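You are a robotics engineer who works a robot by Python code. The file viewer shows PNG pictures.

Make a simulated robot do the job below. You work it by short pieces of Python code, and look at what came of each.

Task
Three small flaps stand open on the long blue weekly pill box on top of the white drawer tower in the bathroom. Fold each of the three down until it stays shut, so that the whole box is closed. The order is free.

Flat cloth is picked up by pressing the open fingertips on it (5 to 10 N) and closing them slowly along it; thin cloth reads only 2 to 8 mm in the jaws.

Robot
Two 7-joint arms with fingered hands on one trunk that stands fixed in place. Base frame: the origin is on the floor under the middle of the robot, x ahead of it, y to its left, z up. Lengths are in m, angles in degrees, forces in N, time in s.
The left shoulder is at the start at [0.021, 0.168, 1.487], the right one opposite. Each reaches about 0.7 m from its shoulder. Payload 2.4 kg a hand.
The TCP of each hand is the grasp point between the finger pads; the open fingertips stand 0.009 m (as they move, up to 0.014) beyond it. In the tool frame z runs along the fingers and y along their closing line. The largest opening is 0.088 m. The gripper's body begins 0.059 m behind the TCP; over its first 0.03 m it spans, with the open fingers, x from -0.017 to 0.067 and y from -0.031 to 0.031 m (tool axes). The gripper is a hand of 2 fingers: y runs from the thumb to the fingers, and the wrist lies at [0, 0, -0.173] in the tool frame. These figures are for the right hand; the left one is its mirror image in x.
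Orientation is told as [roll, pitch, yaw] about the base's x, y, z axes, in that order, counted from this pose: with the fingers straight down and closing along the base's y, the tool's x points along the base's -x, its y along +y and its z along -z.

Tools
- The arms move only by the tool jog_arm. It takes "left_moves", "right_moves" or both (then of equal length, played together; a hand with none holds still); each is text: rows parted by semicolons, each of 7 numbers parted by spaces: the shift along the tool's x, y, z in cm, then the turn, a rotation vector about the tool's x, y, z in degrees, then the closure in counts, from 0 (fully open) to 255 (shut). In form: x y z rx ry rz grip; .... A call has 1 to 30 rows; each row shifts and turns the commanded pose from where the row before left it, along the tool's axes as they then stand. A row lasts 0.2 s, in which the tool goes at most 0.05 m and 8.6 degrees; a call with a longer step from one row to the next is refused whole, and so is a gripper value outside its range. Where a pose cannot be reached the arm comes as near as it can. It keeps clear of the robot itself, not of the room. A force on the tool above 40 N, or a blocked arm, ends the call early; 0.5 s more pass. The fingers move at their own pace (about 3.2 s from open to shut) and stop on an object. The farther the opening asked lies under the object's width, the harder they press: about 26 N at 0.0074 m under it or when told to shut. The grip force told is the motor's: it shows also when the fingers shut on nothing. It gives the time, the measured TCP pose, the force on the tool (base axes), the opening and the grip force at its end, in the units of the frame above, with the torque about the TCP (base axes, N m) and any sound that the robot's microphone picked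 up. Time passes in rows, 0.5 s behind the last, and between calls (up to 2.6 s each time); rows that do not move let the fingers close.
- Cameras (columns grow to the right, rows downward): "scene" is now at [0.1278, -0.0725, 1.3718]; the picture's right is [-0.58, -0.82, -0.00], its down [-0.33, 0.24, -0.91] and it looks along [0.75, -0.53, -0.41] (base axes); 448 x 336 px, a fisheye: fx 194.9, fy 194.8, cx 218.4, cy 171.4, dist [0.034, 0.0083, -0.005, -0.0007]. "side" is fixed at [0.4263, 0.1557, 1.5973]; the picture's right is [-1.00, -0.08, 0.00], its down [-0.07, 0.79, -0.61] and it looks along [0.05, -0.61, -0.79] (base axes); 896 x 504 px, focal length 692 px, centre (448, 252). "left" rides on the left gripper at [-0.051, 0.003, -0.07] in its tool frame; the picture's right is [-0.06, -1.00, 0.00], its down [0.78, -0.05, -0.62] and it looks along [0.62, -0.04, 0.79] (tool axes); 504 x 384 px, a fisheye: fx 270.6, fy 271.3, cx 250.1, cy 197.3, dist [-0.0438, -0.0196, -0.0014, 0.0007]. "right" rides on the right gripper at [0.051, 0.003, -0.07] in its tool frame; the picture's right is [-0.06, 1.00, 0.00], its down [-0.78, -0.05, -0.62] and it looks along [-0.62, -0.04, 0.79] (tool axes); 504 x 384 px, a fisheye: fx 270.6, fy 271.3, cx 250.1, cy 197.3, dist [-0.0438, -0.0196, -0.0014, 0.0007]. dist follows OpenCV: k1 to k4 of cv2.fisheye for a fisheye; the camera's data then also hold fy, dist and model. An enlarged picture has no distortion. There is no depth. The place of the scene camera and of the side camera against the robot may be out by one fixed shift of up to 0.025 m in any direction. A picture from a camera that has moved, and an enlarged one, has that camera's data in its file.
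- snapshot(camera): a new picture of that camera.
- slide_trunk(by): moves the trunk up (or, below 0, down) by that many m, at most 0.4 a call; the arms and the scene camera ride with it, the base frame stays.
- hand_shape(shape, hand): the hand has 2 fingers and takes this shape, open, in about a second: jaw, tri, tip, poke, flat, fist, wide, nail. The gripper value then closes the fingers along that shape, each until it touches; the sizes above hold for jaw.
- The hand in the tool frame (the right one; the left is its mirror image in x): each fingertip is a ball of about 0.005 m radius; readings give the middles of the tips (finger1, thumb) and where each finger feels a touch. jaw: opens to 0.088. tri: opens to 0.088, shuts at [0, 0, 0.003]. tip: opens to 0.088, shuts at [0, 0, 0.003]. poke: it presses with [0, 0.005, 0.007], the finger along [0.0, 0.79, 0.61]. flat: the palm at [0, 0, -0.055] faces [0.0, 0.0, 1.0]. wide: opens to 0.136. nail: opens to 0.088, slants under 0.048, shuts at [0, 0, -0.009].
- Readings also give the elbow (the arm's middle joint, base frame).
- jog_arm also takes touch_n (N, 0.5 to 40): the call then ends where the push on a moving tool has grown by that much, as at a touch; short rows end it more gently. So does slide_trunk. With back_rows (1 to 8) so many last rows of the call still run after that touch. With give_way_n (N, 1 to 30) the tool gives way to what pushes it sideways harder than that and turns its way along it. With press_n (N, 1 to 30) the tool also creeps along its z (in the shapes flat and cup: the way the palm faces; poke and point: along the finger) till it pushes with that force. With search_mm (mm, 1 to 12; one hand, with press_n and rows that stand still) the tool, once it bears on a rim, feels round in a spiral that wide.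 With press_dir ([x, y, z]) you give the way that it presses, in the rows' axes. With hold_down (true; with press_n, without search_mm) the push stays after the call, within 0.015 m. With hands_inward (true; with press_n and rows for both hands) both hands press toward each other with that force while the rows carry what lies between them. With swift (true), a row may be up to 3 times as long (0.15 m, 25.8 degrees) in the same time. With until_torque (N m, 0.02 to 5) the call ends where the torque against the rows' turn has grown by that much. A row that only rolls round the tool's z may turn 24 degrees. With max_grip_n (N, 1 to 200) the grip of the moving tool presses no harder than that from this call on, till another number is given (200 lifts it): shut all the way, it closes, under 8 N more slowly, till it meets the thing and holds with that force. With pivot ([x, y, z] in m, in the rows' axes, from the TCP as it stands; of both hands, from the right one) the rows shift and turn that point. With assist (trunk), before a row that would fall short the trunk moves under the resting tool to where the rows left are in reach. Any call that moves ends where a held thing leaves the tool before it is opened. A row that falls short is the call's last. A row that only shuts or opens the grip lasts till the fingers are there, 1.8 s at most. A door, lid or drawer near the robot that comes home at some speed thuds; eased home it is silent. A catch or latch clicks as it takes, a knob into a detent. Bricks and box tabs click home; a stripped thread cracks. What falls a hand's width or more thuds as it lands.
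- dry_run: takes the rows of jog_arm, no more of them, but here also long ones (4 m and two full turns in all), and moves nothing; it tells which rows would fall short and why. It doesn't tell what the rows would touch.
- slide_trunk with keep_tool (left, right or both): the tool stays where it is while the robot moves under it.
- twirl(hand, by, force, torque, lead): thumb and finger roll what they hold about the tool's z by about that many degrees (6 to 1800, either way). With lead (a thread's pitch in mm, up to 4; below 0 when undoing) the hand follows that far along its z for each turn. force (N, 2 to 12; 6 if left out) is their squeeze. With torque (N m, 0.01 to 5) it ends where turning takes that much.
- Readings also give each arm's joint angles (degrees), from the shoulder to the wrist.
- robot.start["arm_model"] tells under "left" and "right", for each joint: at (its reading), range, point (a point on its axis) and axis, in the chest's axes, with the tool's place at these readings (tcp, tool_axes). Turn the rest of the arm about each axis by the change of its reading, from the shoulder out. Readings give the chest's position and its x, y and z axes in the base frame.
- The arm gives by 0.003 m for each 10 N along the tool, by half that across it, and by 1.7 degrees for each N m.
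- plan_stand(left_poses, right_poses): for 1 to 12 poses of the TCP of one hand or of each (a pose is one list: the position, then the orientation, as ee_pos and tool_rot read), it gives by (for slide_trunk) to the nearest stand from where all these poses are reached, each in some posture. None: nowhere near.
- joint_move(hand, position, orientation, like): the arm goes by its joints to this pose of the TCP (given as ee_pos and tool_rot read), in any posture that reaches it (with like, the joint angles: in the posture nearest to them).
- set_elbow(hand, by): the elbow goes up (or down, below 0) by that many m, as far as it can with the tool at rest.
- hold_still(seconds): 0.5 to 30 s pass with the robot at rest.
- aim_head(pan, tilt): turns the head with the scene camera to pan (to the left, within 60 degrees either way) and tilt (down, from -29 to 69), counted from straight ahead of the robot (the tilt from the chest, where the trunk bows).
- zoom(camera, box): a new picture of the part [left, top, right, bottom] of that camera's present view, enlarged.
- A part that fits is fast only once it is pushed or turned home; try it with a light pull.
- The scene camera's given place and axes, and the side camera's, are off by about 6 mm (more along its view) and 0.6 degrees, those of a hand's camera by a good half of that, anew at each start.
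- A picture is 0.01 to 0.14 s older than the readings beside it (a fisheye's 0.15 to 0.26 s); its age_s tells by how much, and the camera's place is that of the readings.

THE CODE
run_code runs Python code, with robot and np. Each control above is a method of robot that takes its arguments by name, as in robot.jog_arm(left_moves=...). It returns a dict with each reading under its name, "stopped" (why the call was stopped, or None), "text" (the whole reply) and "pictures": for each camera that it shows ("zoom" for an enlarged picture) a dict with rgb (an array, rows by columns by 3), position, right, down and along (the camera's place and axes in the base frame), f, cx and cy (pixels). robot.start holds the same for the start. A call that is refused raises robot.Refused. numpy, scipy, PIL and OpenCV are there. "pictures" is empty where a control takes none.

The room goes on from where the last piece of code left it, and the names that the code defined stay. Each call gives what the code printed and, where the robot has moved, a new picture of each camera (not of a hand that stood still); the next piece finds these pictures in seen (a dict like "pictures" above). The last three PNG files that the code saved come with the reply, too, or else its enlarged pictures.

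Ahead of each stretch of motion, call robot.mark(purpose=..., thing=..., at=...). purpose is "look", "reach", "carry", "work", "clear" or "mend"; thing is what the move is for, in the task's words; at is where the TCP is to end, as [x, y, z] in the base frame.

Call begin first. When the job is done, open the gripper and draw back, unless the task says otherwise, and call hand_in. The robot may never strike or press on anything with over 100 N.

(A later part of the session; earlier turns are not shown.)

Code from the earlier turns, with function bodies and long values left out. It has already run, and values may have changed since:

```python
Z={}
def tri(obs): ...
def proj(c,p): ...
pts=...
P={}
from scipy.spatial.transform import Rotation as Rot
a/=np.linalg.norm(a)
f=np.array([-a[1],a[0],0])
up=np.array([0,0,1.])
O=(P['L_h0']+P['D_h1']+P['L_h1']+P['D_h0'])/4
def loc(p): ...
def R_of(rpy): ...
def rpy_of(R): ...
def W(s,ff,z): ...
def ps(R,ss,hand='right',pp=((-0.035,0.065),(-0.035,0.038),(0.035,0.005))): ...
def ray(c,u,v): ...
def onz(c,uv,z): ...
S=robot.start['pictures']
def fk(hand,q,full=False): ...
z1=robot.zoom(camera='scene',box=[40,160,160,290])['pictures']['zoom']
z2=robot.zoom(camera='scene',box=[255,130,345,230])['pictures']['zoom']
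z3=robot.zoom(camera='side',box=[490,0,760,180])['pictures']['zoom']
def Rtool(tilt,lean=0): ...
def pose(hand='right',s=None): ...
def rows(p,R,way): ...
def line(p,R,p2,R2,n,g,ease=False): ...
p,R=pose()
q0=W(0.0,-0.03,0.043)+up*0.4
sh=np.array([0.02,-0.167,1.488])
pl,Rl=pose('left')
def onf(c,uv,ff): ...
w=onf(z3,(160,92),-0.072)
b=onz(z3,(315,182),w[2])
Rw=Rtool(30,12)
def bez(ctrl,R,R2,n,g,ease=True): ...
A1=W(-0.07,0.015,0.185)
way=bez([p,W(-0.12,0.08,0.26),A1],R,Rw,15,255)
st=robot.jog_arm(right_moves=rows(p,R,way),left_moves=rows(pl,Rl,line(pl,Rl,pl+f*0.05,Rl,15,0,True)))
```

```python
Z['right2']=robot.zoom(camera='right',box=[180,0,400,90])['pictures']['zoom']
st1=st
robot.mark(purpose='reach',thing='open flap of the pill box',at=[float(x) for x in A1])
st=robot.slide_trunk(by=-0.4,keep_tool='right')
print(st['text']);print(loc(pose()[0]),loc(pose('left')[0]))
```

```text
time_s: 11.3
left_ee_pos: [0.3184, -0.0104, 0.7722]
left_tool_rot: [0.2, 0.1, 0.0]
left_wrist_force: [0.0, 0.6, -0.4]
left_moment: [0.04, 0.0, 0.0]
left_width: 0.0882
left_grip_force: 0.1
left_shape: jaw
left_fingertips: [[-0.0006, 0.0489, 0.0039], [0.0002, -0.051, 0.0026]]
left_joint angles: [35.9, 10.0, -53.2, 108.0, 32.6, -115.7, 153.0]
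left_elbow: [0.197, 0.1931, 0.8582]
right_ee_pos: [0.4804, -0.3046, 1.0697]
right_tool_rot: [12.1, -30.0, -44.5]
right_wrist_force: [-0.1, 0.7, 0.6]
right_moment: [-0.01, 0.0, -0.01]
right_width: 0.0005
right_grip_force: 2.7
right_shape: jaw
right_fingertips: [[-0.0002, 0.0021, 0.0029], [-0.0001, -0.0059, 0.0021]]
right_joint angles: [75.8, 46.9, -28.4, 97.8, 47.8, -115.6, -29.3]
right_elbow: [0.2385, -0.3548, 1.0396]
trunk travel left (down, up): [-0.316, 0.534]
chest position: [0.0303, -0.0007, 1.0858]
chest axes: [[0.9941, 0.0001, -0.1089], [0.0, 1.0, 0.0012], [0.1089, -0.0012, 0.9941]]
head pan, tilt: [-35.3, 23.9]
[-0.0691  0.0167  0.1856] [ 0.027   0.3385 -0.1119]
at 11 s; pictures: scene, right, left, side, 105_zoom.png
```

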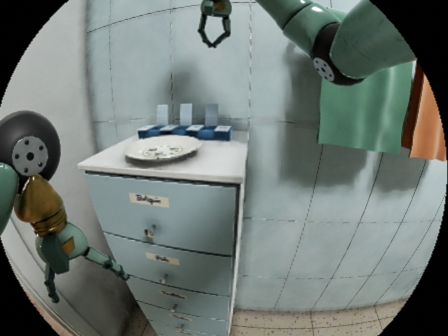

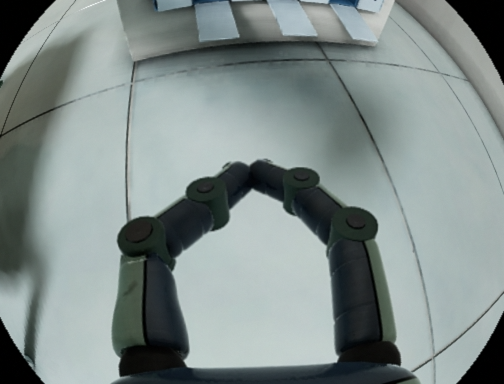

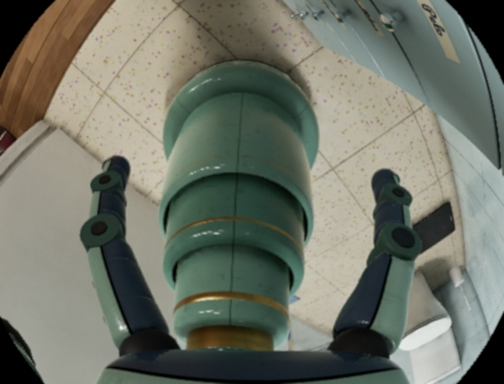

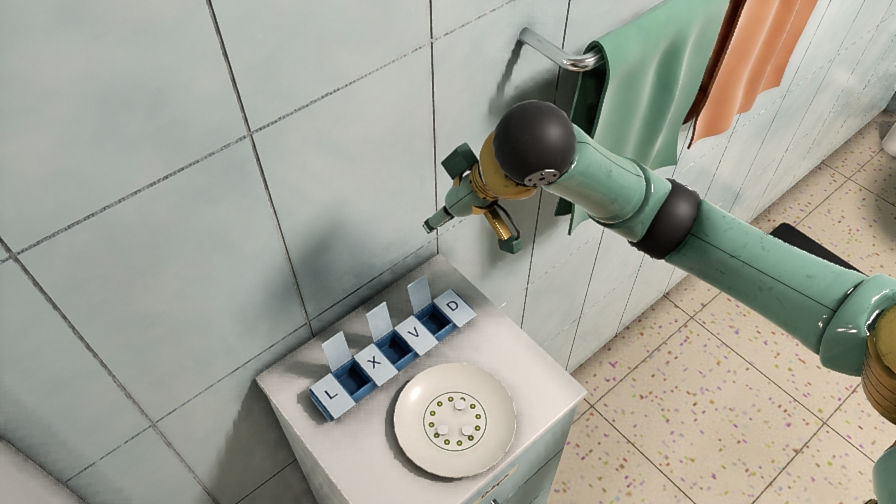

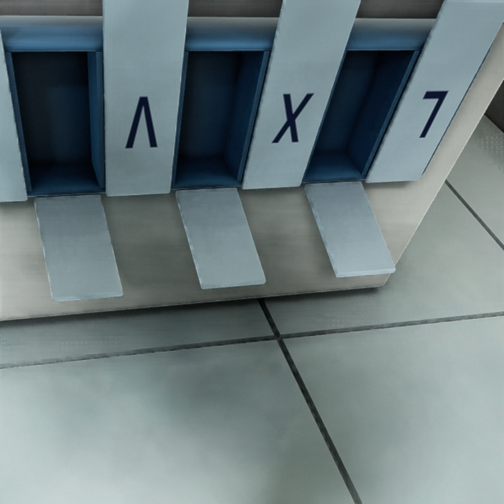

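```python
Z['scene2']=robot.zoom(camera='scene',box=[130,85,240,165])['pictures']['zoom']
Z['scene2h']=robot.zoom(camera='scene',box=[185,0,245,60])['pictures']['zoom']
Z['side2h']=robot.zoom(camera='side',box=[390,170,540,254])['pictures']['zoom']
p,R=pose();pH,RH=p.copy(),R.copy()
for k in ('scene2h','side2h'):
    print(k,[proj(Z[k],p+R@t) for t in st['right_fingertips']])
for k in P: print(k,proj(Z['scene2'],P[k]).round(0),proj(Z['right2'],P[k]).round(0))
c=seen['right']
for n,uv,x in (('thumb dip',(205,188),0.006),('fing dip',(301,178),0.006),('thumb pip',(140,233),0.007),('fing pip',(354,220),0.007),('tips',(250,172),0)):
    o,d=ray(c,*uv);o=R.T@(o-p);d=R.T@d;print(n,o+d*(x-o[0])/d[0])
```

```text
scene2h [array([214.9054, 340.4823]), array([234.3681, 342.3386])]
side2h [array([241.9938, 254.0814]), array([276.7346, 233.0609])]
L_h0 [ 87. 240.] [422. 159.]
L_h1 [129. 243.] [366. 162.]
L_f1 [ 88. 260.] [446. -25.]
L_f0 [ 45. 257.] [514. -22.]
X_h0 [176. 244.] [302. 164.]
X_h1 [220. 247.] [240. 167.]
D_h0 [366. 253.] [ 27. 179.]
D_h1 [412. 254.] [-44. 182.]
D_f1 [401. 275.] [-102.  -34.]
D_f0 [351. 273.] [ -6. -33.]
t1_0 [129. 160.] [395. 252.]
t1_1 [171. 161.] [337. 257.]
t2_0 [221. 161.] [266. 263.]
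t2_1 [265. 164.] [202. 269.]
t3_0 [318. 163.] [123. 275.]
t3_1 [364. 166.] [ 53. 280.]
thumb dip [ 0.006  -0.0134 -0.0075]
fing dip [ 0.006   0.0148 -0.005 ]
thumb pip [ 0.007  -0.0278 -0.0265]
fing pip [ 0.007   0.0251 -0.0252]
tips [ 0.     -0.0007  0.0089]
at 11 s; pictures: 108_zoom.png, 109_zoom.png, 110_zoom.png
```

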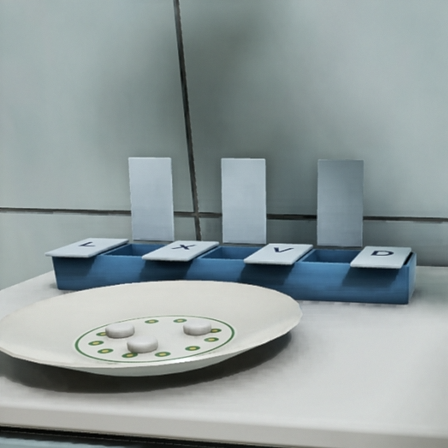

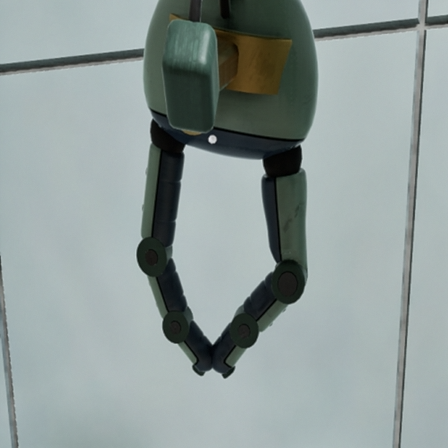

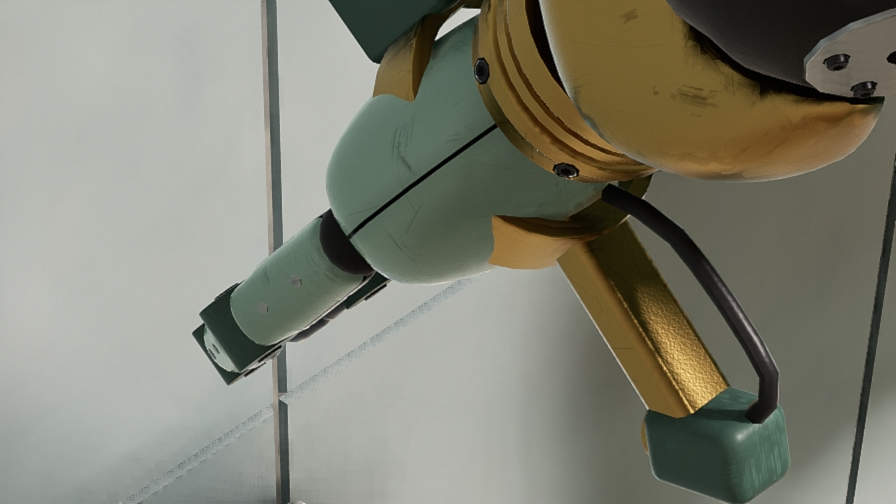

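```python
from scipy.optimize import least_squares
OBS=[] # cam kind, cam dict, point name or xyz, uv, sigma px
for k,v in list(pts.items())+[('wallx',[(219,172),(190,93),(176,431)])]:
    for kind,uv in zip(('side','scene','right'),v): OBS.append((kind,Z[kind],k,uv,1.5))
for k,uv in {'L_h0':(421,181),'L_h1':(366,183),'X_h0':(303,187),'X_h1':(242,189),'D_h0':(27,201),'t1_0':(396,270),'t1_1':(336,275),'t2_0':(266,284),'t2_1':(202,288),'t3_0':(123,295),'t3_1':(54,300),'wallx':(279,338)}.items(): OBS.append(('right',Z['right2'],k,uv,2.5))
for k,uv in {'L_h0':(88,238),'L_h1':(129,239),'L_f1':(89,255),'L_f0':(46,253),'D_h0':(365,246),'D_h1':(412,248),'D_f1':(401,266),'D_f0':(350,264),'t1_0':(128,157),'t1_1':(171,157),'t2_0':(221,158),'t2_1':(265,158),'t3_0':(318,159),'t3_1':(364,160),'wallx':(196,215)}.items(): OBS.append(('scene',Z['scene2'],k,uv,1.5))
def tips(s,h='right'):
    p,R=pose(h,s);return [p+R@np.array(t) for t in s[h+'_fingertips']]
t0=tips(robot.start);tl=tips(robot.start,'left');t2=tips(st)
OBS+=[('scene',Z['scene2h'],t2[0],(203,358),3),('scene',Z['scene2h'],t2[1],(222,359),3),
('side',z3,t0[0],(412,432),4),('side',z3,t0[1],(394,243),4),('scene',z2,t0[0],(83,366),3),('scene',z2,t0[1],(199,300),3),
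('scene',z1,tl[0],(200,308),4),('scene',z1,tl[1],(395,218),4),
('right',S['right'],t0[0],(394,170),3),('right',S['right'],t0[1],(119,184),3),('right',seen['right'],t2[0],(262,177),3),('right',seen['right'],t2[1],(237,178),3),
('side',seen['side'],pH-0.173*RH[:,2],(535,143),3)]
names=list(pts)+['wallx']
def camcor(kind,c,x):
    i={'side':3,'scene':9,'right':15}[kind]
    M=np.column_stack([c['right'],c['down'],c['along']])
    c=dict(c);c['position']=c['position']+M@x[i:i+3]+(x[:3] if kind!='right' else 0)
    M=M@Rot.from_rotvec(x[i+3:i+6]).as_matrix();c['right'],c['down'],c['along']=M.T
    return c
def proj(c,p):
    d=np.array(p)-c['position'];X,Y,Zz=d@c['right'],d@c['down'],d@c['along']
    if c.get('model')=='fisheye':
        r=np.hypot(X,Y);t=np.arctan2(r,Zz);k=c['dist'];td=t*(1+k[0]*t**2+k[1]*t**4+k[2]*t**6+k[3]*t**8)
        return np.array([c['cx']+c['f']*td*X/r,c['cy']+c['fy']*td*Y/r])
    return np.array([c['cx']+c['f']*X/Zz,c['cy']+c['f']*Y/Zz])
sig=np.array([.012]*3+([.004,.004,.007]+[.007]*3)*2+[.002,.002,.004]+[.004]*3)
def resid(x):
    r=list(x[:21]/sig)
    for kind,c,k,uv,s_ in OBS:
        pt=x[21+3*names.index(k):24+3*names.index(k)] if isinstance(k,str) else k
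        r+=list((proj(camcor(kind,c,x),pt)-uv)/s_)
    return np.array(r)
x0=np.concatenate([np.zeros(21)]+[P[k] for k in pts]+[[0.6336,-0.2756,0.89]])
sol=least_squares(resid,x0,x_scale=0.01);X=sol.x
print(X[:21].reshape(-1,3),np.sqrt(np.mean(sol.fun**2)));print(sol.fun[-26:].reshape(-1,2))
P2={k:X[21+3*i:24+3*i] for i,k in enumerate(names)}
for k in P2: print(k,P2[k],loc(P2[k]))
```

```text
[[ 0.0039 -0.0084  0.0043]
 [-0.0002 -0.0017  0.0013]
 [ 0.0026  0.0004  0.0059]
 [-0.0005  0.0003 -0.0006]
 [ 0.0057  0.0002  0.0032]
 [-0.0013  0.0023  0.001 ]
 [-0.0054 -0.0043 -0.0004]] 0.5158934220533087
[[-0.2432 -0.728 ]
 [-0.0254 -0.4549]
 [-0.3248 -0.2216]
 [ 0.2596  0.2212]
 [-0.2831  0.3622]
 [-0.8299  0.9096]
 [ 1.8536 -0.8638]
 [ 0.9509  0.1904]
 [-1.0881  1.153 ]
 [ 1.2698  1.0859]
 [ 0.4834 -1.2384]
 [ 0.6644 -0.777 ]
 [ 0.1422  0.0674]]
L_h0 [ 0.6164 -0.2002  0.895 ] [ 0.1006 -0.007   0.0109]
L_h1 [ 0.5962 -0.2203  0.8944] [ 0.0722 -0.0067  0.0104]
L_f1 [ 0.5622 -0.1856  0.8933] [0.0731 0.0418 0.0093]
L_f0 [ 0.5818 -0.1665  0.8938] [0.1005 0.0413 0.0097]
X_h0 [ 0.5732 -0.2426  0.8958] [ 0.0401 -0.006   0.0117]
X_h1 [ 0.5536 -0.2631  0.8943] [ 0.0118 -0.0063  0.0103]
D_h0 [ 0.4888 -0.3285  0.8946] [-0.0803 -0.006   0.0105]
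D_h1 [ 0.4687 -0.348   0.8945] [-0.1082 -0.0053  0.0105]
D_f1 [ 0.435  -0.3131  0.8933] [-0.107   0.0431  0.0092]
D_f0 [ 0.4543 -0.2937  0.8934] [-0.0796  0.043   0.0093]
t1_0 [ 0.601  -0.2285  0.9434] [ 0.0697 -0.0159  0.0594]
t1_1 [ 0.582  -0.2481  0.9428] [ 0.0424 -0.016   0.0588]
t2_0 [ 0.5591 -0.271   0.9433] [ 0.01   -0.0158  0.0593]
t2_1 [ 0.54   -0.2907  0.9427] [-0.0174 -0.016   0.0587]
t3_0 [ 0.5165 -0.3136  0.9434] [-0.0502 -0.0153  0.0593]
t3_1 [ 0.4974 -0.3333  0.9425] [-0.0776 -0.0155  0.0584]
wallx [ 0.6346 -0.2829  0.9004] [ 0.0545 -0.078   0.0164]
at 11 s; pictures: none, as the robot has not moved
```

```python
def setframe(Q):
    global a,f,O
    a=Q['L_h0']-Q['D_h1']+Q['L_f0']-Q['D_f1'];a[2]=0;a/=np.linalg.norm(a)
    f=np.array([-a[1],a[0],0]);O=(Q['L_h0']+Q['D_h1']+Q['L_h1']+Q['D_h0'])/4
setframe(P2);print(a,O)
Rw=Rtool(30,12)
TIP=np.array([0,-0.002,0.0025])
def T(s,ff,z,R=None): return W(s,ff,z)-(Rw if R is None else R)@TIP
def tiploc():
    p,R=pose();return loc(p+R@np.mean(st['right_fingertips'],0))
def show():
    print({k:st[k] for k in st if k.startswith('right') or k in('stopped','time_s')});print('tip',tiploc())
    print([l for l in st['text'].splitlines() if not l.startswith(('left','right_','chest','trunk','head','time','right joints'))])
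p,R=pose()
H3=T(-0.060,-0.024,0.066)
way=line(p,R,H3,Rw,9,255,True)
print(robot.dry_run(right_moves=rows(p,R,way))['text'])
robot.mark(purpose='reach',thing='open flap of the pill box',at=[float(x) for x in H3])
st=robot.jog_arm(right_moves=rows(p,R,way));show()
Z['scene3']=robot.zoom(camera='scene',box=[160,65,245,150])['pictures']['zoom']
Z['side3']=robot.zoom(camera='side',box=[340,235,510,345])['pictures']['zoom']
Z['right3']=robot.zoom(camera='right',box=[150,10,370,220])['pictures']['zoom']
st3=st
```

```text
[0.7072 0.707  0.    ] [ 0.5425 -0.2742  0.8946]
every row is in reach
right fingertips at the last pose, as now bent (base frame): [[0.52, -0.331, 0.96], [0.515, -0.337, 0.96]]
{'stopped': None, 'time_s': 13.5, 'right_ee_pos': [0.5183, -0.3326, 0.9612], 'right_tool_rot': [12.0, -29.8, -44.9], 'right_wrist_force': [-0.2, -1.0, -0.3], 'right_moment': [0.02, -0.01, 0.02], 'right_width': 0.0006, 'right_grip_force': 3.0, 'right_shape': 'jaw', 'right_fingertips': [[-0.0002, 0.0021, 0.0029], [-0.0001, -0.0059, 0.0021]], 'right_joint angles': [64.9, 52.3, -37.4, 91.1, 47.0, -92.5, -28.7], 'right_elbow': [0.2094, -0.3711, 1.0105], "right joints allow a turn about the tool's z of": [280.0, -150.0]}
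tip [-0.0597 -0.0257  0.0642]
[]
at 13 s; pictures: scene, right, side, 113_zoom.png, 114_zoom.png, 115_zoom.png
```

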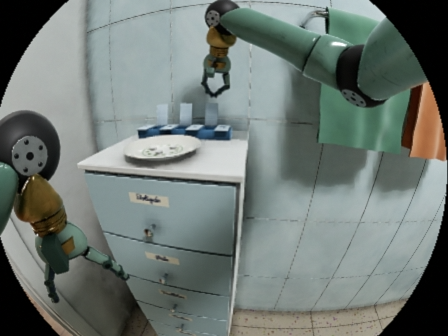

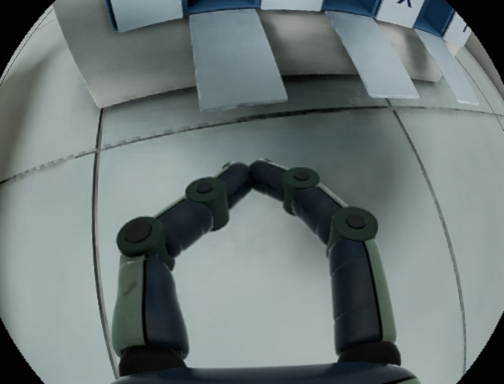

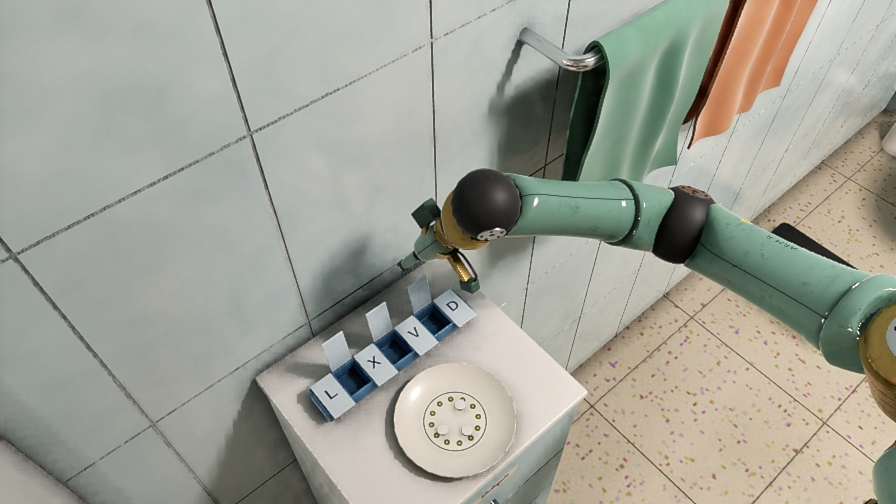

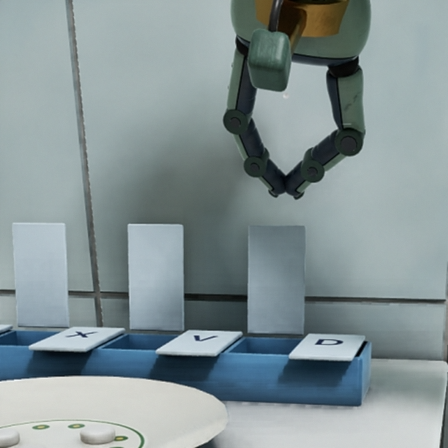

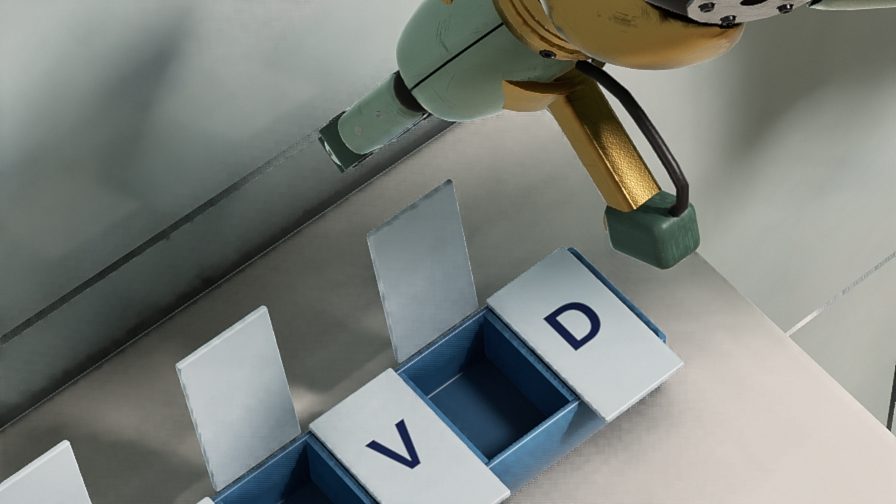

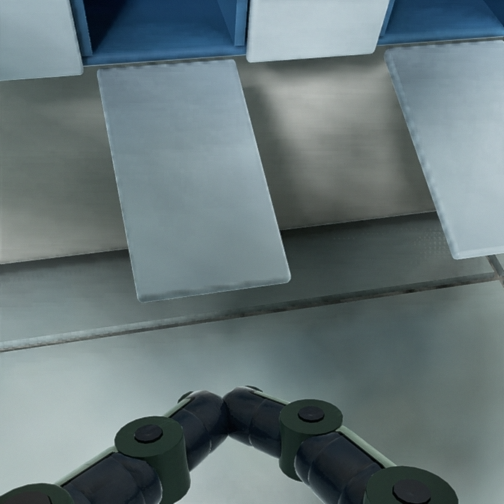

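```python
t3=tips(st3);cr=seen['right']
new=[('right',Z['right3'],'t3_0',(291,281),2.5),('right',Z['right3'],'t3_1',(138,302),2.5),('right',Z['right3'],'D_h0',(83,74),2.5),('right',Z['right3'],'t2_1',(453,259),2.5),
('right',cr,'t2_0',(419,98),1.5),('right',cr,'t1_1',(459,102),1.5),('right',cr,'t1_0',(479,104),1.5),('right',cr,'wallx',(391,107),1.5),
('scene',Z['scene3'],'t3_0',(248,225),1.5),('scene',Z['scene3'],'t3_1',(305,226),1.5),('scene',Z['scene3'],t3[0],(277,185),2),('scene',Z['scene3'],t3[1],(294,186),2)]
for kind,c,k,uv,s_ in new: print(kind,k,proj(camcor(kind,c,X),P2[k] if isinstance(k,str) else k)-uv)
OBS+=new
sol=least_squares(resid,X,x_scale=0.01);X=sol.x
print(X[:21].reshape(-1,3),np.sqrt(np.mean(sol.fun**2)))
P3={k:X[21+3*i:24+3*i] for i,k in enumerate(names)}
for k in P3: print(k,P3[k],loc(P3[k]))
cov=np.linalg.inv(sol.jac.T@sol.jac);i=21+3*names.index('t3_0');print(np.sqrt(np.diag(cov))[i:i+3])
cs=camcor('side',Z['side3'],X);cc=camcor('scene',Z['scene3'],X)
print('front wall top',loc(onz(cs,(580,403),O[2]-0.003)),loc(onz(cs,(490,467),O[2]-0.003)))
```

```text
right t3_0 [-2.6153  3.6989]
right t3_1 [0.2128 0.9524]
right D_h0 [0.4753 4.6792]
right t2_1 [-3.4151  2.3092]
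right t2_0 [-1.0594  1.7647]
right t1_1 [-3.361   0.2694]
right t1_0 [-0.8422  1.8387]
right wallx [-0.3998  1.9698]
scene t3_0 [0.805  2.0867]
scene t3_1 [0.7959 3.6444]
scene [ 0.5211 -0.3317  0.9592] [-2.3169  5.1937]
scene [ 0.5158 -0.3376  0.9584] [-2.92    6.0462]
[[ 0.0037 -0.0086  0.004 ]
 [-0.0004 -0.002   0.0002]
 [ 0.0016  0.0004  0.005 ]
 [-0.0004  0.0008 -0.0004]
 [ 0.0056 -0.0013  0.0027]
 [-0.0015  0.0022  0.0012]
 [-0.0043 -0.0029  0.0001]] 0.594331812788254
L_h0 [ 0.6165 -0.1997  0.8942] [ 0.105   0.0004 -0.0004]
L_h1 [ 0.5963 -0.2198  0.8937] [ 0.0766  0.0005 -0.001 ]
L_f1 [ 0.5622 -0.1851  0.8926] [ 0.0769  0.0492 -0.002 ]
L_f0 [ 0.5817 -0.1659  0.893 ] [ 0.1043  0.0489 -0.0016]
X_h0 [ 0.5732 -0.2422  0.8951] [0.0444 0.001  0.0005]
X_h1 [ 0.5536 -0.2626  0.8936] [ 0.0161  0.0004 -0.001 ]
D_h0 [ 0.4886 -0.3281  0.8938] [-0.0762  0.     -0.0008]
D_h1 [ 0.4687 -0.3476  0.8938] [-0.1041  0.0004 -0.0008]
D_f1 [ 0.4349 -0.3127  0.8926] [-0.1033  0.0489 -0.002 ]
D_f0 [ 0.4542 -0.2933  0.8927] [-0.0759  0.049  -0.0019]
t1_0 [ 0.6011 -0.228   0.9427] [ 0.0741 -0.0087  0.0481]
t1_1 [ 0.5819 -0.2474  0.9426] [ 0.0468 -0.0089  0.048 ]
t2_0 [ 0.5591 -0.2705  0.9427] [ 0.0144 -0.0091  0.048 ]
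t2_1 [ 0.5401 -0.2902  0.9422] [-0.013  -0.0096  0.0476]
t3_0 [ 0.5165 -0.313   0.943 ] [-0.0458 -0.009   0.0483]
t3_1 [ 0.4972 -0.3328  0.9424] [-0.0735 -0.0094  0.0478]
wallx [ 0.6347 -0.2823  0.8995] [ 0.0595 -0.0709  0.0049]
[0.0008 0.0006 0.0006]
front wall top [-0.0751  0.0395 -0.003 ] [-0.0446  0.0392 -0.003 ]
at 13 s; pictures: none, as the robot has not moved
```

```python
setframe(P3);Rw=Rtool(30,12)
def arcpt(th):
    t=np.radians(th);u=np.array([np.cos(t),np.sin(t)]);n=np.array([-np.sin(t),np.cos(t)])
    if th>=60: return 0.049*u+np.array([-0.0115,-0.0049])
    k=th/60;return (0.033+0.006*k)*u+(0.006+0.0015*k)*n
def foldway(s):
    pp=[(-0.0275,0.057),(-0.028,0.050),(-0.0265,0.0445)]+[tuple(arcpt(t)) for t in (101,93,85,77,69,60,52,44,36,28,21,15)]
    return [(T(s,ff,z),Rw,255) for ff,z in pp]
p,R=pose();way=foldway(-0.060)
print(robot.dry_run(right_moves=rows(p,R,way))['text'])
robot.mark(purpose='work',thing='open flap of the pill box',at=[float(x) for x in T(-0.060,0.033,0.005)])
st=robot.jog_arm(right_moves=rows(p,R,way),touch_n=4);show()
Z['scene4']=robot.zoom(camera='scene',box=[160,75,245,160])['pictures']['zoom']
Z['side4']=robot.zoom(camera='side',box=[290,260,490,440])['pictures']['zoom']
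Z['right4']=robot.zoom(camera='right',box=[150,70,370,280])['pictures']['zoom']
```

```text
every row is in reach
right fingertips at the last pose, as now bent (base frame): [[0.48, -0.29, 0.91], [0.474, -0.296, 0.91]]
{'stopped': None, 'time_s': 17.5, 'right_ee_pos': [0.4775, -0.2904, 0.9118], 'right_tool_rot': [12.0, -29.8, -44.9], 'right_wrist_force': [0.9, 0.0, 0.1], 'right_moment': [0.01, -0.02, -0.03], 'right_width': 0.0005, 'right_grip_force': 3.1, 'right_shape': 'jaw', 'right_fingertips': [[-0.0002, 0.0021, 0.0029], [-0.0001, -0.0059, 0.0021]], 'right_joint angles': [53.1, 55.3, -38.0, 107.1, 44.1, -91.7, -15.7], 'right_elbow': [0.1841, -0.3806, 0.9844], "right joints allow a turn about the tool's z of": [270.0, -170.0]}
tip [-0.0591  0.0327  0.0155]
[]
at 18 s; pictures: scene, right, side, 119_zoom.png, 120_zoom.png, 121_zoom.png
```

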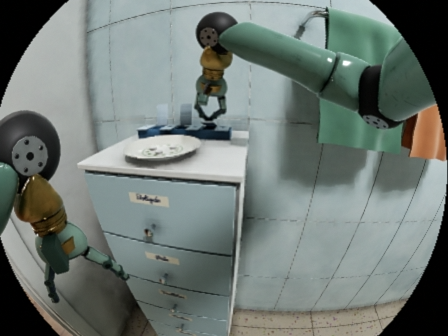

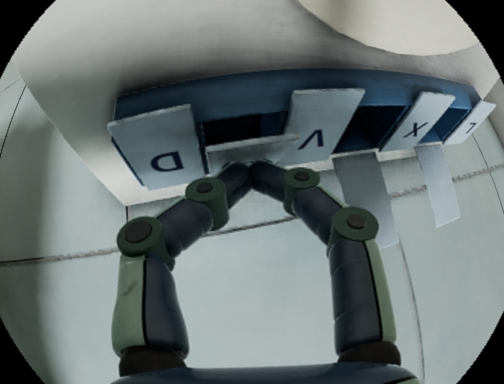

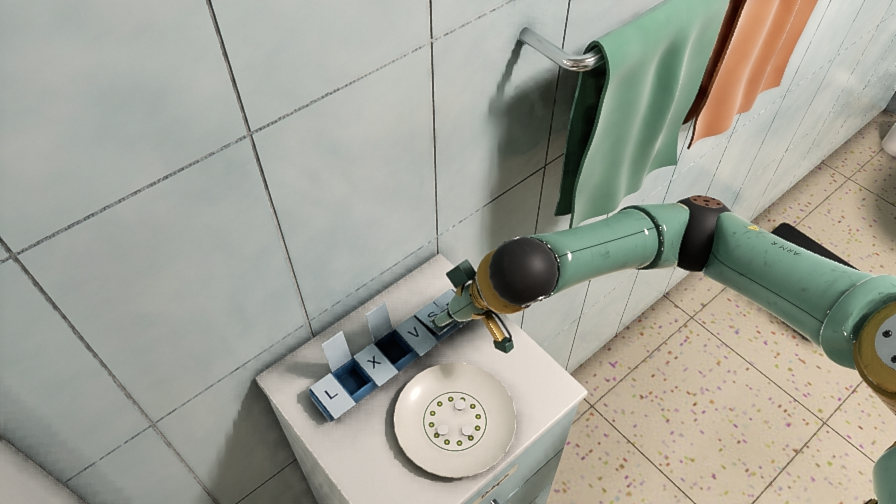

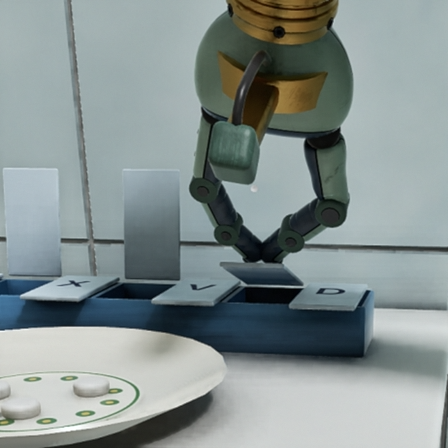

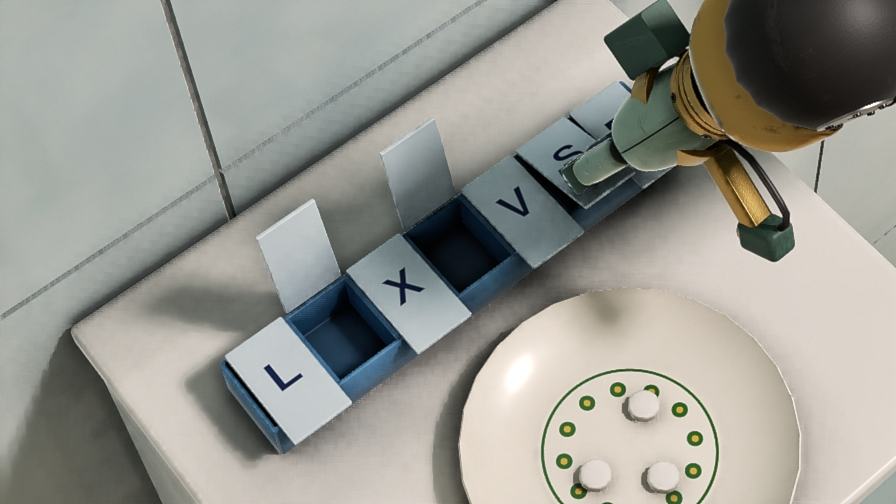

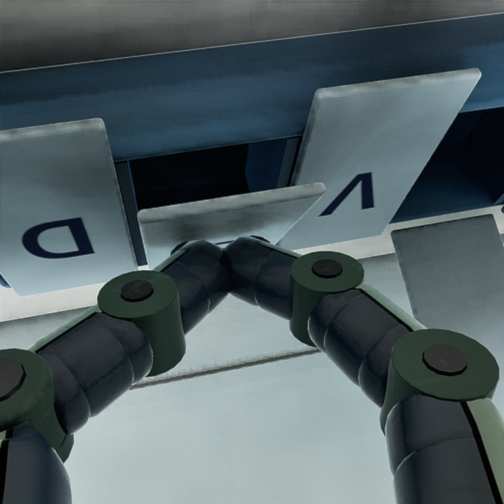

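```python
p,R=pose()
way=[(T(-0.0595,0.033,z),Rw,255) for z in (0.0125,0.010,0.008,0.007,0.006,0.005,0.004,0.003,0.002)]
st=robot.jog_arm(right_moves=rows(p,R,way),touch_n=7);show();print(st['text'])
Z['scene5']=robot.zoom(camera='scene',box=[175,100,240,150])['pictures']['zoom']
Z['right5']=robot.zoom(camera='right',box=[150,70,370,280])['pictures']['zoom']
```

```text
{'stopped': "stopped in row 9 (right hand): the force on the tool changed by as much as was asked; the commanded pose now lies on the row's line, as far along as the tool got", 'time_s': 20.1, 'right_ee_pos': [0.475, -0.2921, 0.9044], 'right_tool_rot': [12.3, -30.3, -45.5], 'right_wrist_force': [-2.4, -0.4, 5.5], 'right_moment': [-0.03, 0.0, 0.0], 'right_width': 0.0, 'right_grip_force': 12.6, 'right_shape': 'jaw', 'right_fingertips': [[0.0, 0.0035, 0.0041], [-0.0004, -0.0041, 0.0018]], 'right_touch': [None, [0.0029, -0.0035, 0.0075]], 'right_joint angles': [51.7, 55.3, -38.4, 107.1, 42.6, -90.3, -14.8], 'right_elbow': [0.181, -0.3787, 0.9815], "right joints allow a turn about the tool's z of": [270.0, -170.0]}
tip [-0.0604  0.0331  0.0081]
['heard: thud', "stopped in row 9 (right hand): the force on the tool changed by as much as was asked; the commanded pose now lies on the row's line, as far along as the tool got"]
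time_s: 20.1
left_ee_pos: [0.3182, -0.0104, 0.7719]
left_tool_rot: [0.2, 0.1, 0.0]
left_wrist_force: [0.0, -0.1, 0.0]
left_moment: [-0.01, -0.01, -0.02]
left_width: 0.0882
left_grip_force: 0.0
left_shape: jaw
left_fingertips: [[-0.0006, 0.0489, 0.0039], [0.0002, -0.051, 0.0026]]
left_joint angles: [35.9, 9.9, -53.2, 107.6, 32.6, -115.5, 152.8]
left_elbow: [0.1943, 0.1923, 0.8566]
right_ee_pos: [0.475, -0.2921, 0.9044]
right_tool_rot: [12.3, -30.3, -45.5]
right_wrist_force: [-2.4, -0.4, 5.5]
right_moment: [-0.03, 0.0, 0.0]
right_width: 0.0
right_grip_force: 12.6
right_shape: jaw
right_fingertips: [[0.0, 0.0035, 0.0041], [-0.0004, -0.0041, 0.0018]]
right_touch: [-, [0.0029, -0.0035, 0.0075]]
right_joint angles: [51.7, 55.3, -38.4, 107.1, 42.6, -90.3, -14.8]
right_elbow: [0.181, -0.3787, 0.9815]
right joints allow a turn about the tool's z of: [270.0, -170.0]
trunk travel left (down, up): [-0.315, 0.534]
chest position: [0.0295, -0.0009, 1.0875]
chest axes: [[0.9942, 0.0001, -0.1075], [0.0001, 1.0, 0.0011], [0.1075, -0.0011, 0.9942]]
head pan, tilt: [-35.3, 23.9]
heard: thud
stopped in row 9 (right hand): the force on the tool changed by as much as was asked; the commanded pose now lies on the row's line, as far along as the tool got
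at 20 s; pictures: scene, right, side, 124_zoom.png, 125_zoom.png
```

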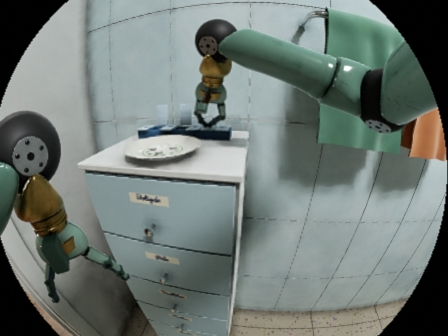

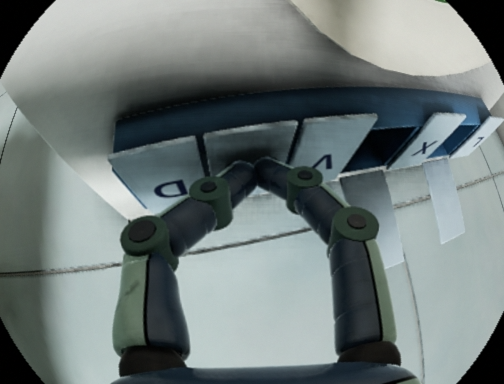

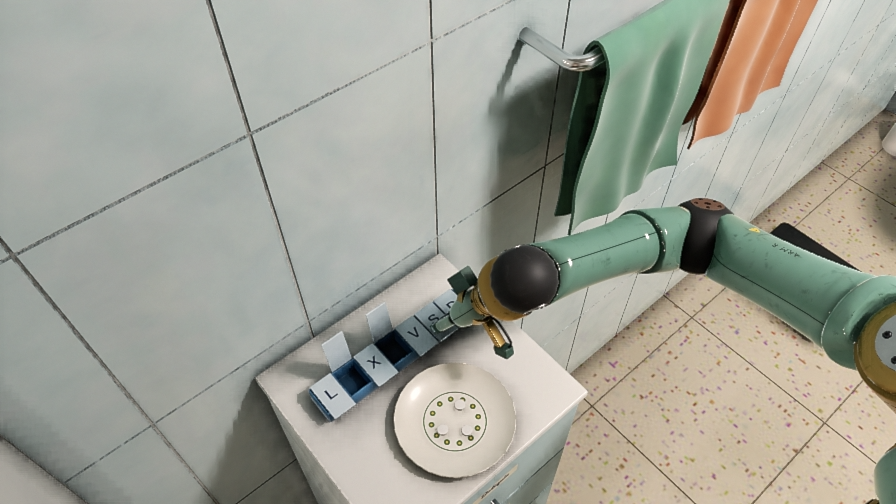

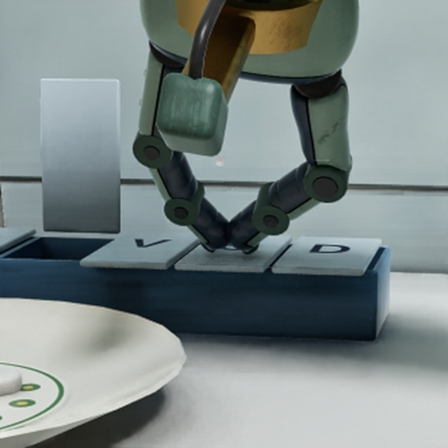

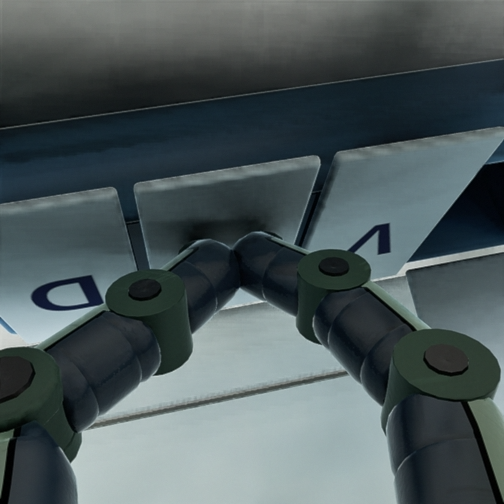

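```python
def hop(s0,s1):
    p,R=pose()
    return bez([p,T(s0,0.033,0.055),T(s1-0.025,0.022,0.085),T(s1,-0.020,0.082),T(s1,-0.0245,0.065)],R,Rw,11,255)
p,R=pose();way=hop(-0.060,0.0)
for w in way: print(loc(w[0]+Rw@TIP))
robot.mark(purpose='reach',thing='middle open flap of the pill box',at=[float(x) for x in way[-1][0]])
st=robot.jog_arm(right_moves=rows(p,R,way));show()
Z['scene6']=robot.zoom(camera='scene',box=[155,75,240,160])['pictures']['zoom']
Z['side6']=robot.zoom(camera='side',box=[290,260,490,440])['pictures']['zoom']
```

```text
[-0.0618  0.0333  0.0124]
[-0.06    0.0327  0.0236]
[-0.055   0.0306  0.0386]
[-0.0462  0.0257  0.0538]
[-0.0345  0.0174  0.0662]
[-0.0222  0.0063  0.0738]
[-0.0117 -0.0055  0.0761]
[-0.0046 -0.0153  0.0742]
[-0.0011 -0.0214  0.0702]
[-0.0001 -0.024   0.0665]
[ 0.     -0.0245  0.065 ]
{'stopped': None, 'time_s': 22.6, 'right_ee_pos': [0.5613, -0.288, 0.9601], 'right_tool_rot': [11.6, -29.9, -44.6], 'right_wrist_force': [0.1, -0.3, 0.3], 'right_moment': [0.0, -0.01, -0.01], 'right_width': 0.0027, 'right_grip_force': 2.8, 'right_shape': 'jaw', 'right_fingertips': [[0.0004, 0.0024, 0.0032], [-0.0004, -0.0052, -0.0004]], 'right_joint angles': [71.6, 40.2, -42.2, 79.2, 40.4, -92.2, -29.0], 'right_elbow': [0.2552, -0.3266, 1.0119], "right joints allow a turn about the tool's z of": [260.0, -150.0]}
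tip [ 0.0021 -0.0242  0.0648]
[]
at 23 s; pictures: scene, right, side, 128_zoom.png, 129_zoom.png
```

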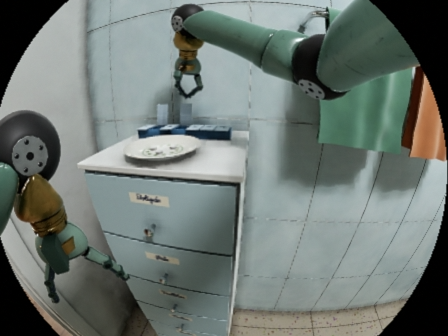

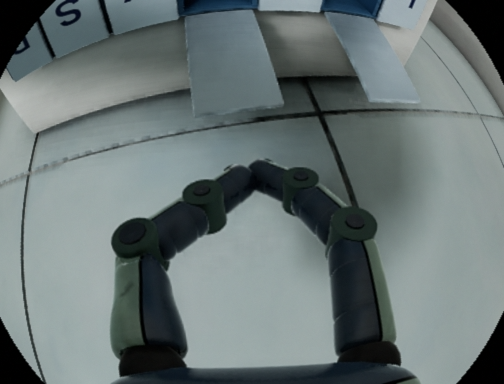

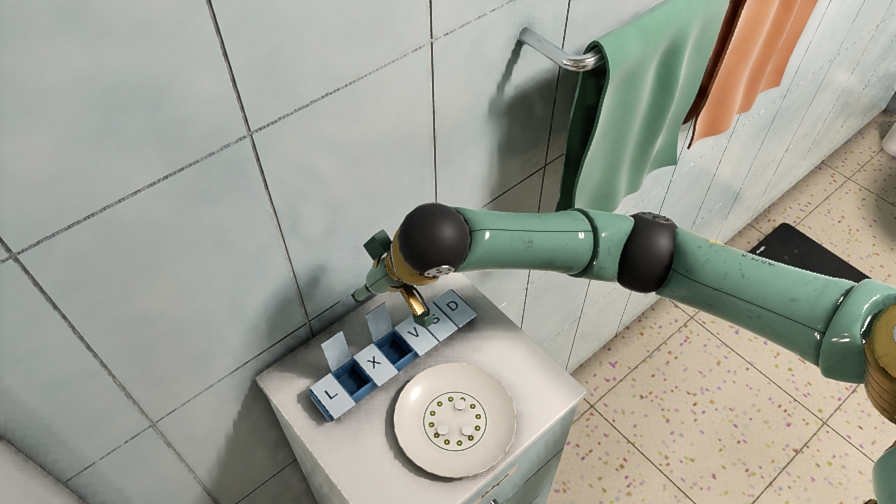

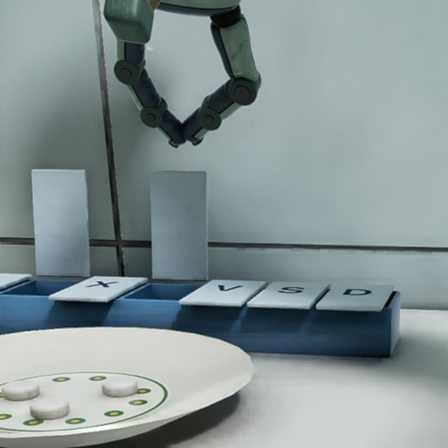

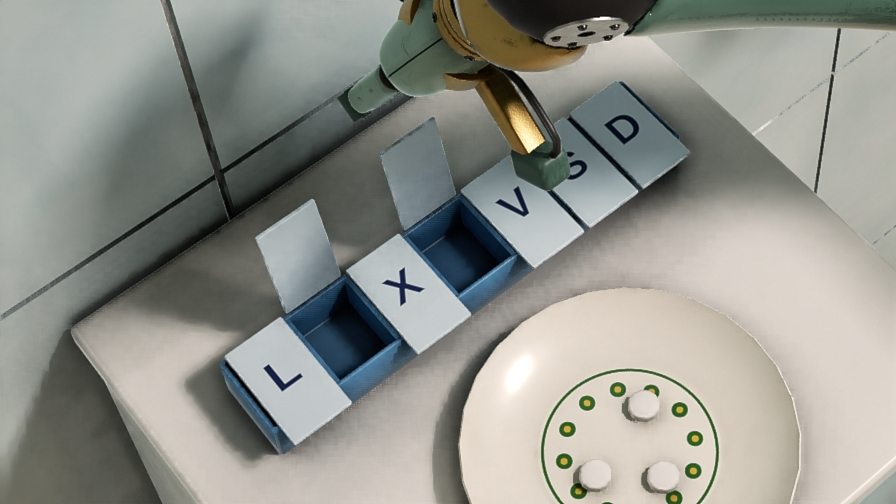

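```python
def fold(s,name):
    global st
    p,R=pose()
    way=foldway(s)+[(T(s,ff,z),Rw,255) for ff,z in ((0.0318,0.012),(0.0325,0.0105),(0.033,0.0093),(0.033,0.0083),(0.033,0.0073),(0.033,0.0063),(0.033,0.0053),(0.033,0.0043),(0.033,0.0033),(0.033,0.0023),(0.033,0.0013),(0.033,0.0003))]
    robot.mark(purpose='work',thing=name,at=[float(x) for x in T(s,0.033,0.007)])
    st=robot.jog_arm(right_moves=rows(p,R,way),touch_n=7);show()
fold(0.0,'middle open flap of the pill box')
Z['scene7']=robot.zoom(camera='scene',box=[145,100,215,150])['pictures']['zoom']
Z['right7']=robot.zoom(camera='right',box=[150,70,370,280])['pictures']['zoom']
```

```text
{'stopped': "stopped in row 22 (right hand): the force on the tool changed by as much as was asked; the commanded pose now lies on the row's line, as far along as the tool got", 'time_s': 28.2, 'right_ee_pos': [0.5196, -0.2479, 0.9039], 'right_tool_rot': [12.4, -29.9, -45.3], 'right_wrist_force': [-0.9, 0.2, 1.3], 'right_moment': [0.03, 0.02, 0.0], 'right_width': 0.0032, 'right_grip_force': 2.7, 'right_shape': 'jaw', 'right_fingertips': [[0.0001, 0.0009, 0.004], [0.0001, -0.0059, -0.0001]], 'right_joint angles': [59.1, 42.9, -42.8, 96.4, 37.1, -92.5, -16.2], 'right_elbow': [0.2261, -0.3379, 0.9735], "right joints allow a turn about the tool's z of": [250.0, -170.0]}
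tip [0.0001 0.0334 0.0079]
['heard: thud', "stopped in row 22 (right hand): the force on the tool changed by as much as was asked; the commanded pose now lies on the row's line, as far along as the tool got"]
at 28 s; pictures: scene, right, side, 132_zoom.png, 133_zoom.png
```

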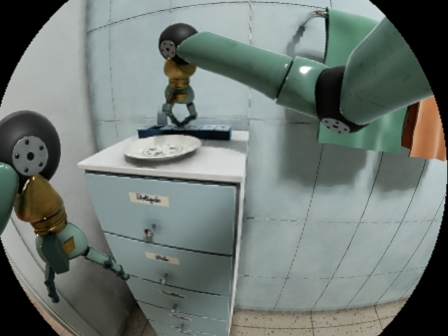

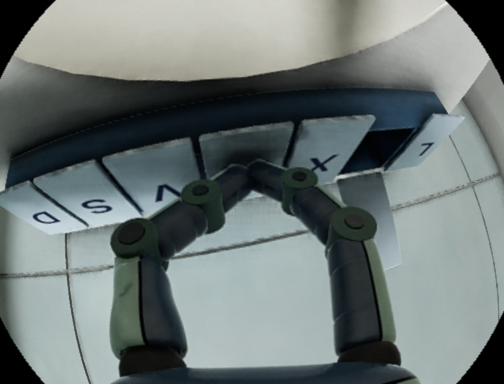

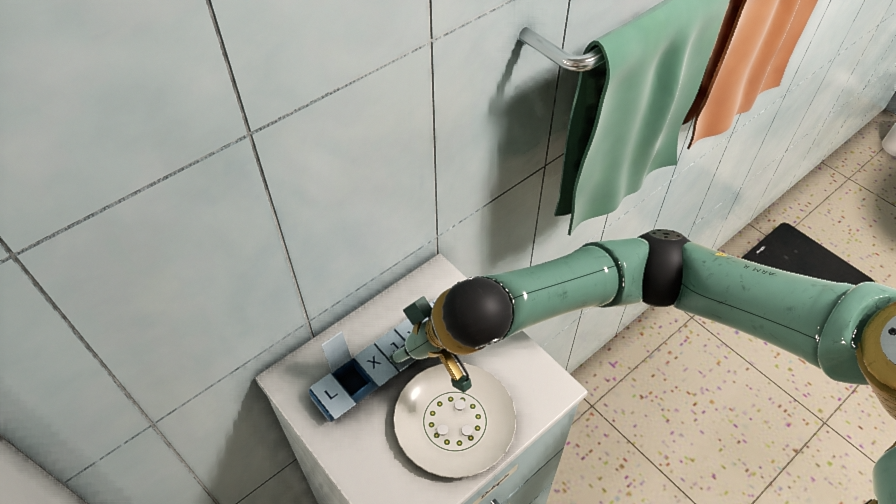

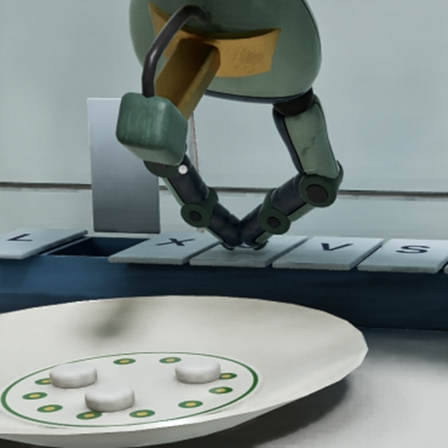

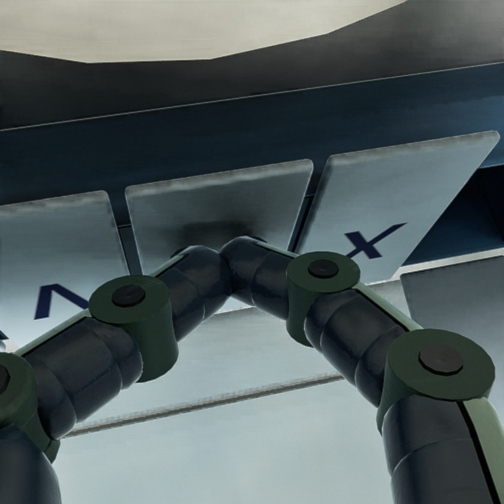

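```python
p,R=pose();way=hop(0.0,0.060)
d=robot.dry_run(right_moves=rows(p,R,way+foldway(0.060)))['text'];print(d)
if 'every row' in d:
    robot.mark(purpose='reach',thing='last open flap of the pill box',at=[float(x) for x in way[-1][0]])
    st=robot.jog_arm(right_moves=rows(p,R,way));show()
    Z['scene8']=robot.zoom(camera='scene',box=[130,75,240,160])['pictures']['zoom']
    Z['side8']=robot.zoom(camera='side',box=[290,260,490,440])['pictures']['zoom']
```

```text
every row is in reach
right fingertips at the last pose, as now bent (base frame): [[0.565, -0.206, 0.909], [0.559, -0.211, 0.91]]
{'stopped': None, 'time_s': 30.7, 'right_ee_pos': [0.6024, -0.2469, 0.9609], 'right_tool_rot': [11.7, -30.0, -44.9], 'right_wrist_force': [-0.9, -0.3, 1.0], 'right_moment': [-0.02, 0.0, 0.0], 'right_width': 0.0012, 'right_grip_force': 2.6, 'right_shape': 'jaw', 'right_fingertips': [[0.0001, 0.0019, 0.0041], [-0.0001, -0.0043, -0.0002]], 'right_joint angles': [77.8, 28.6, -45.1, 64.5, 35.7, -89.0, -29.9], 'right_elbow': [0.2884, -0.2776, 1.025], "right joints allow a turn about the tool's z of": [250.0, -150.0]}
tip [ 0.0606 -0.0244  0.0652]
[]
at 31 s; pictures: scene, right, side, 137_zoom.png, 138_zoom.png
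```

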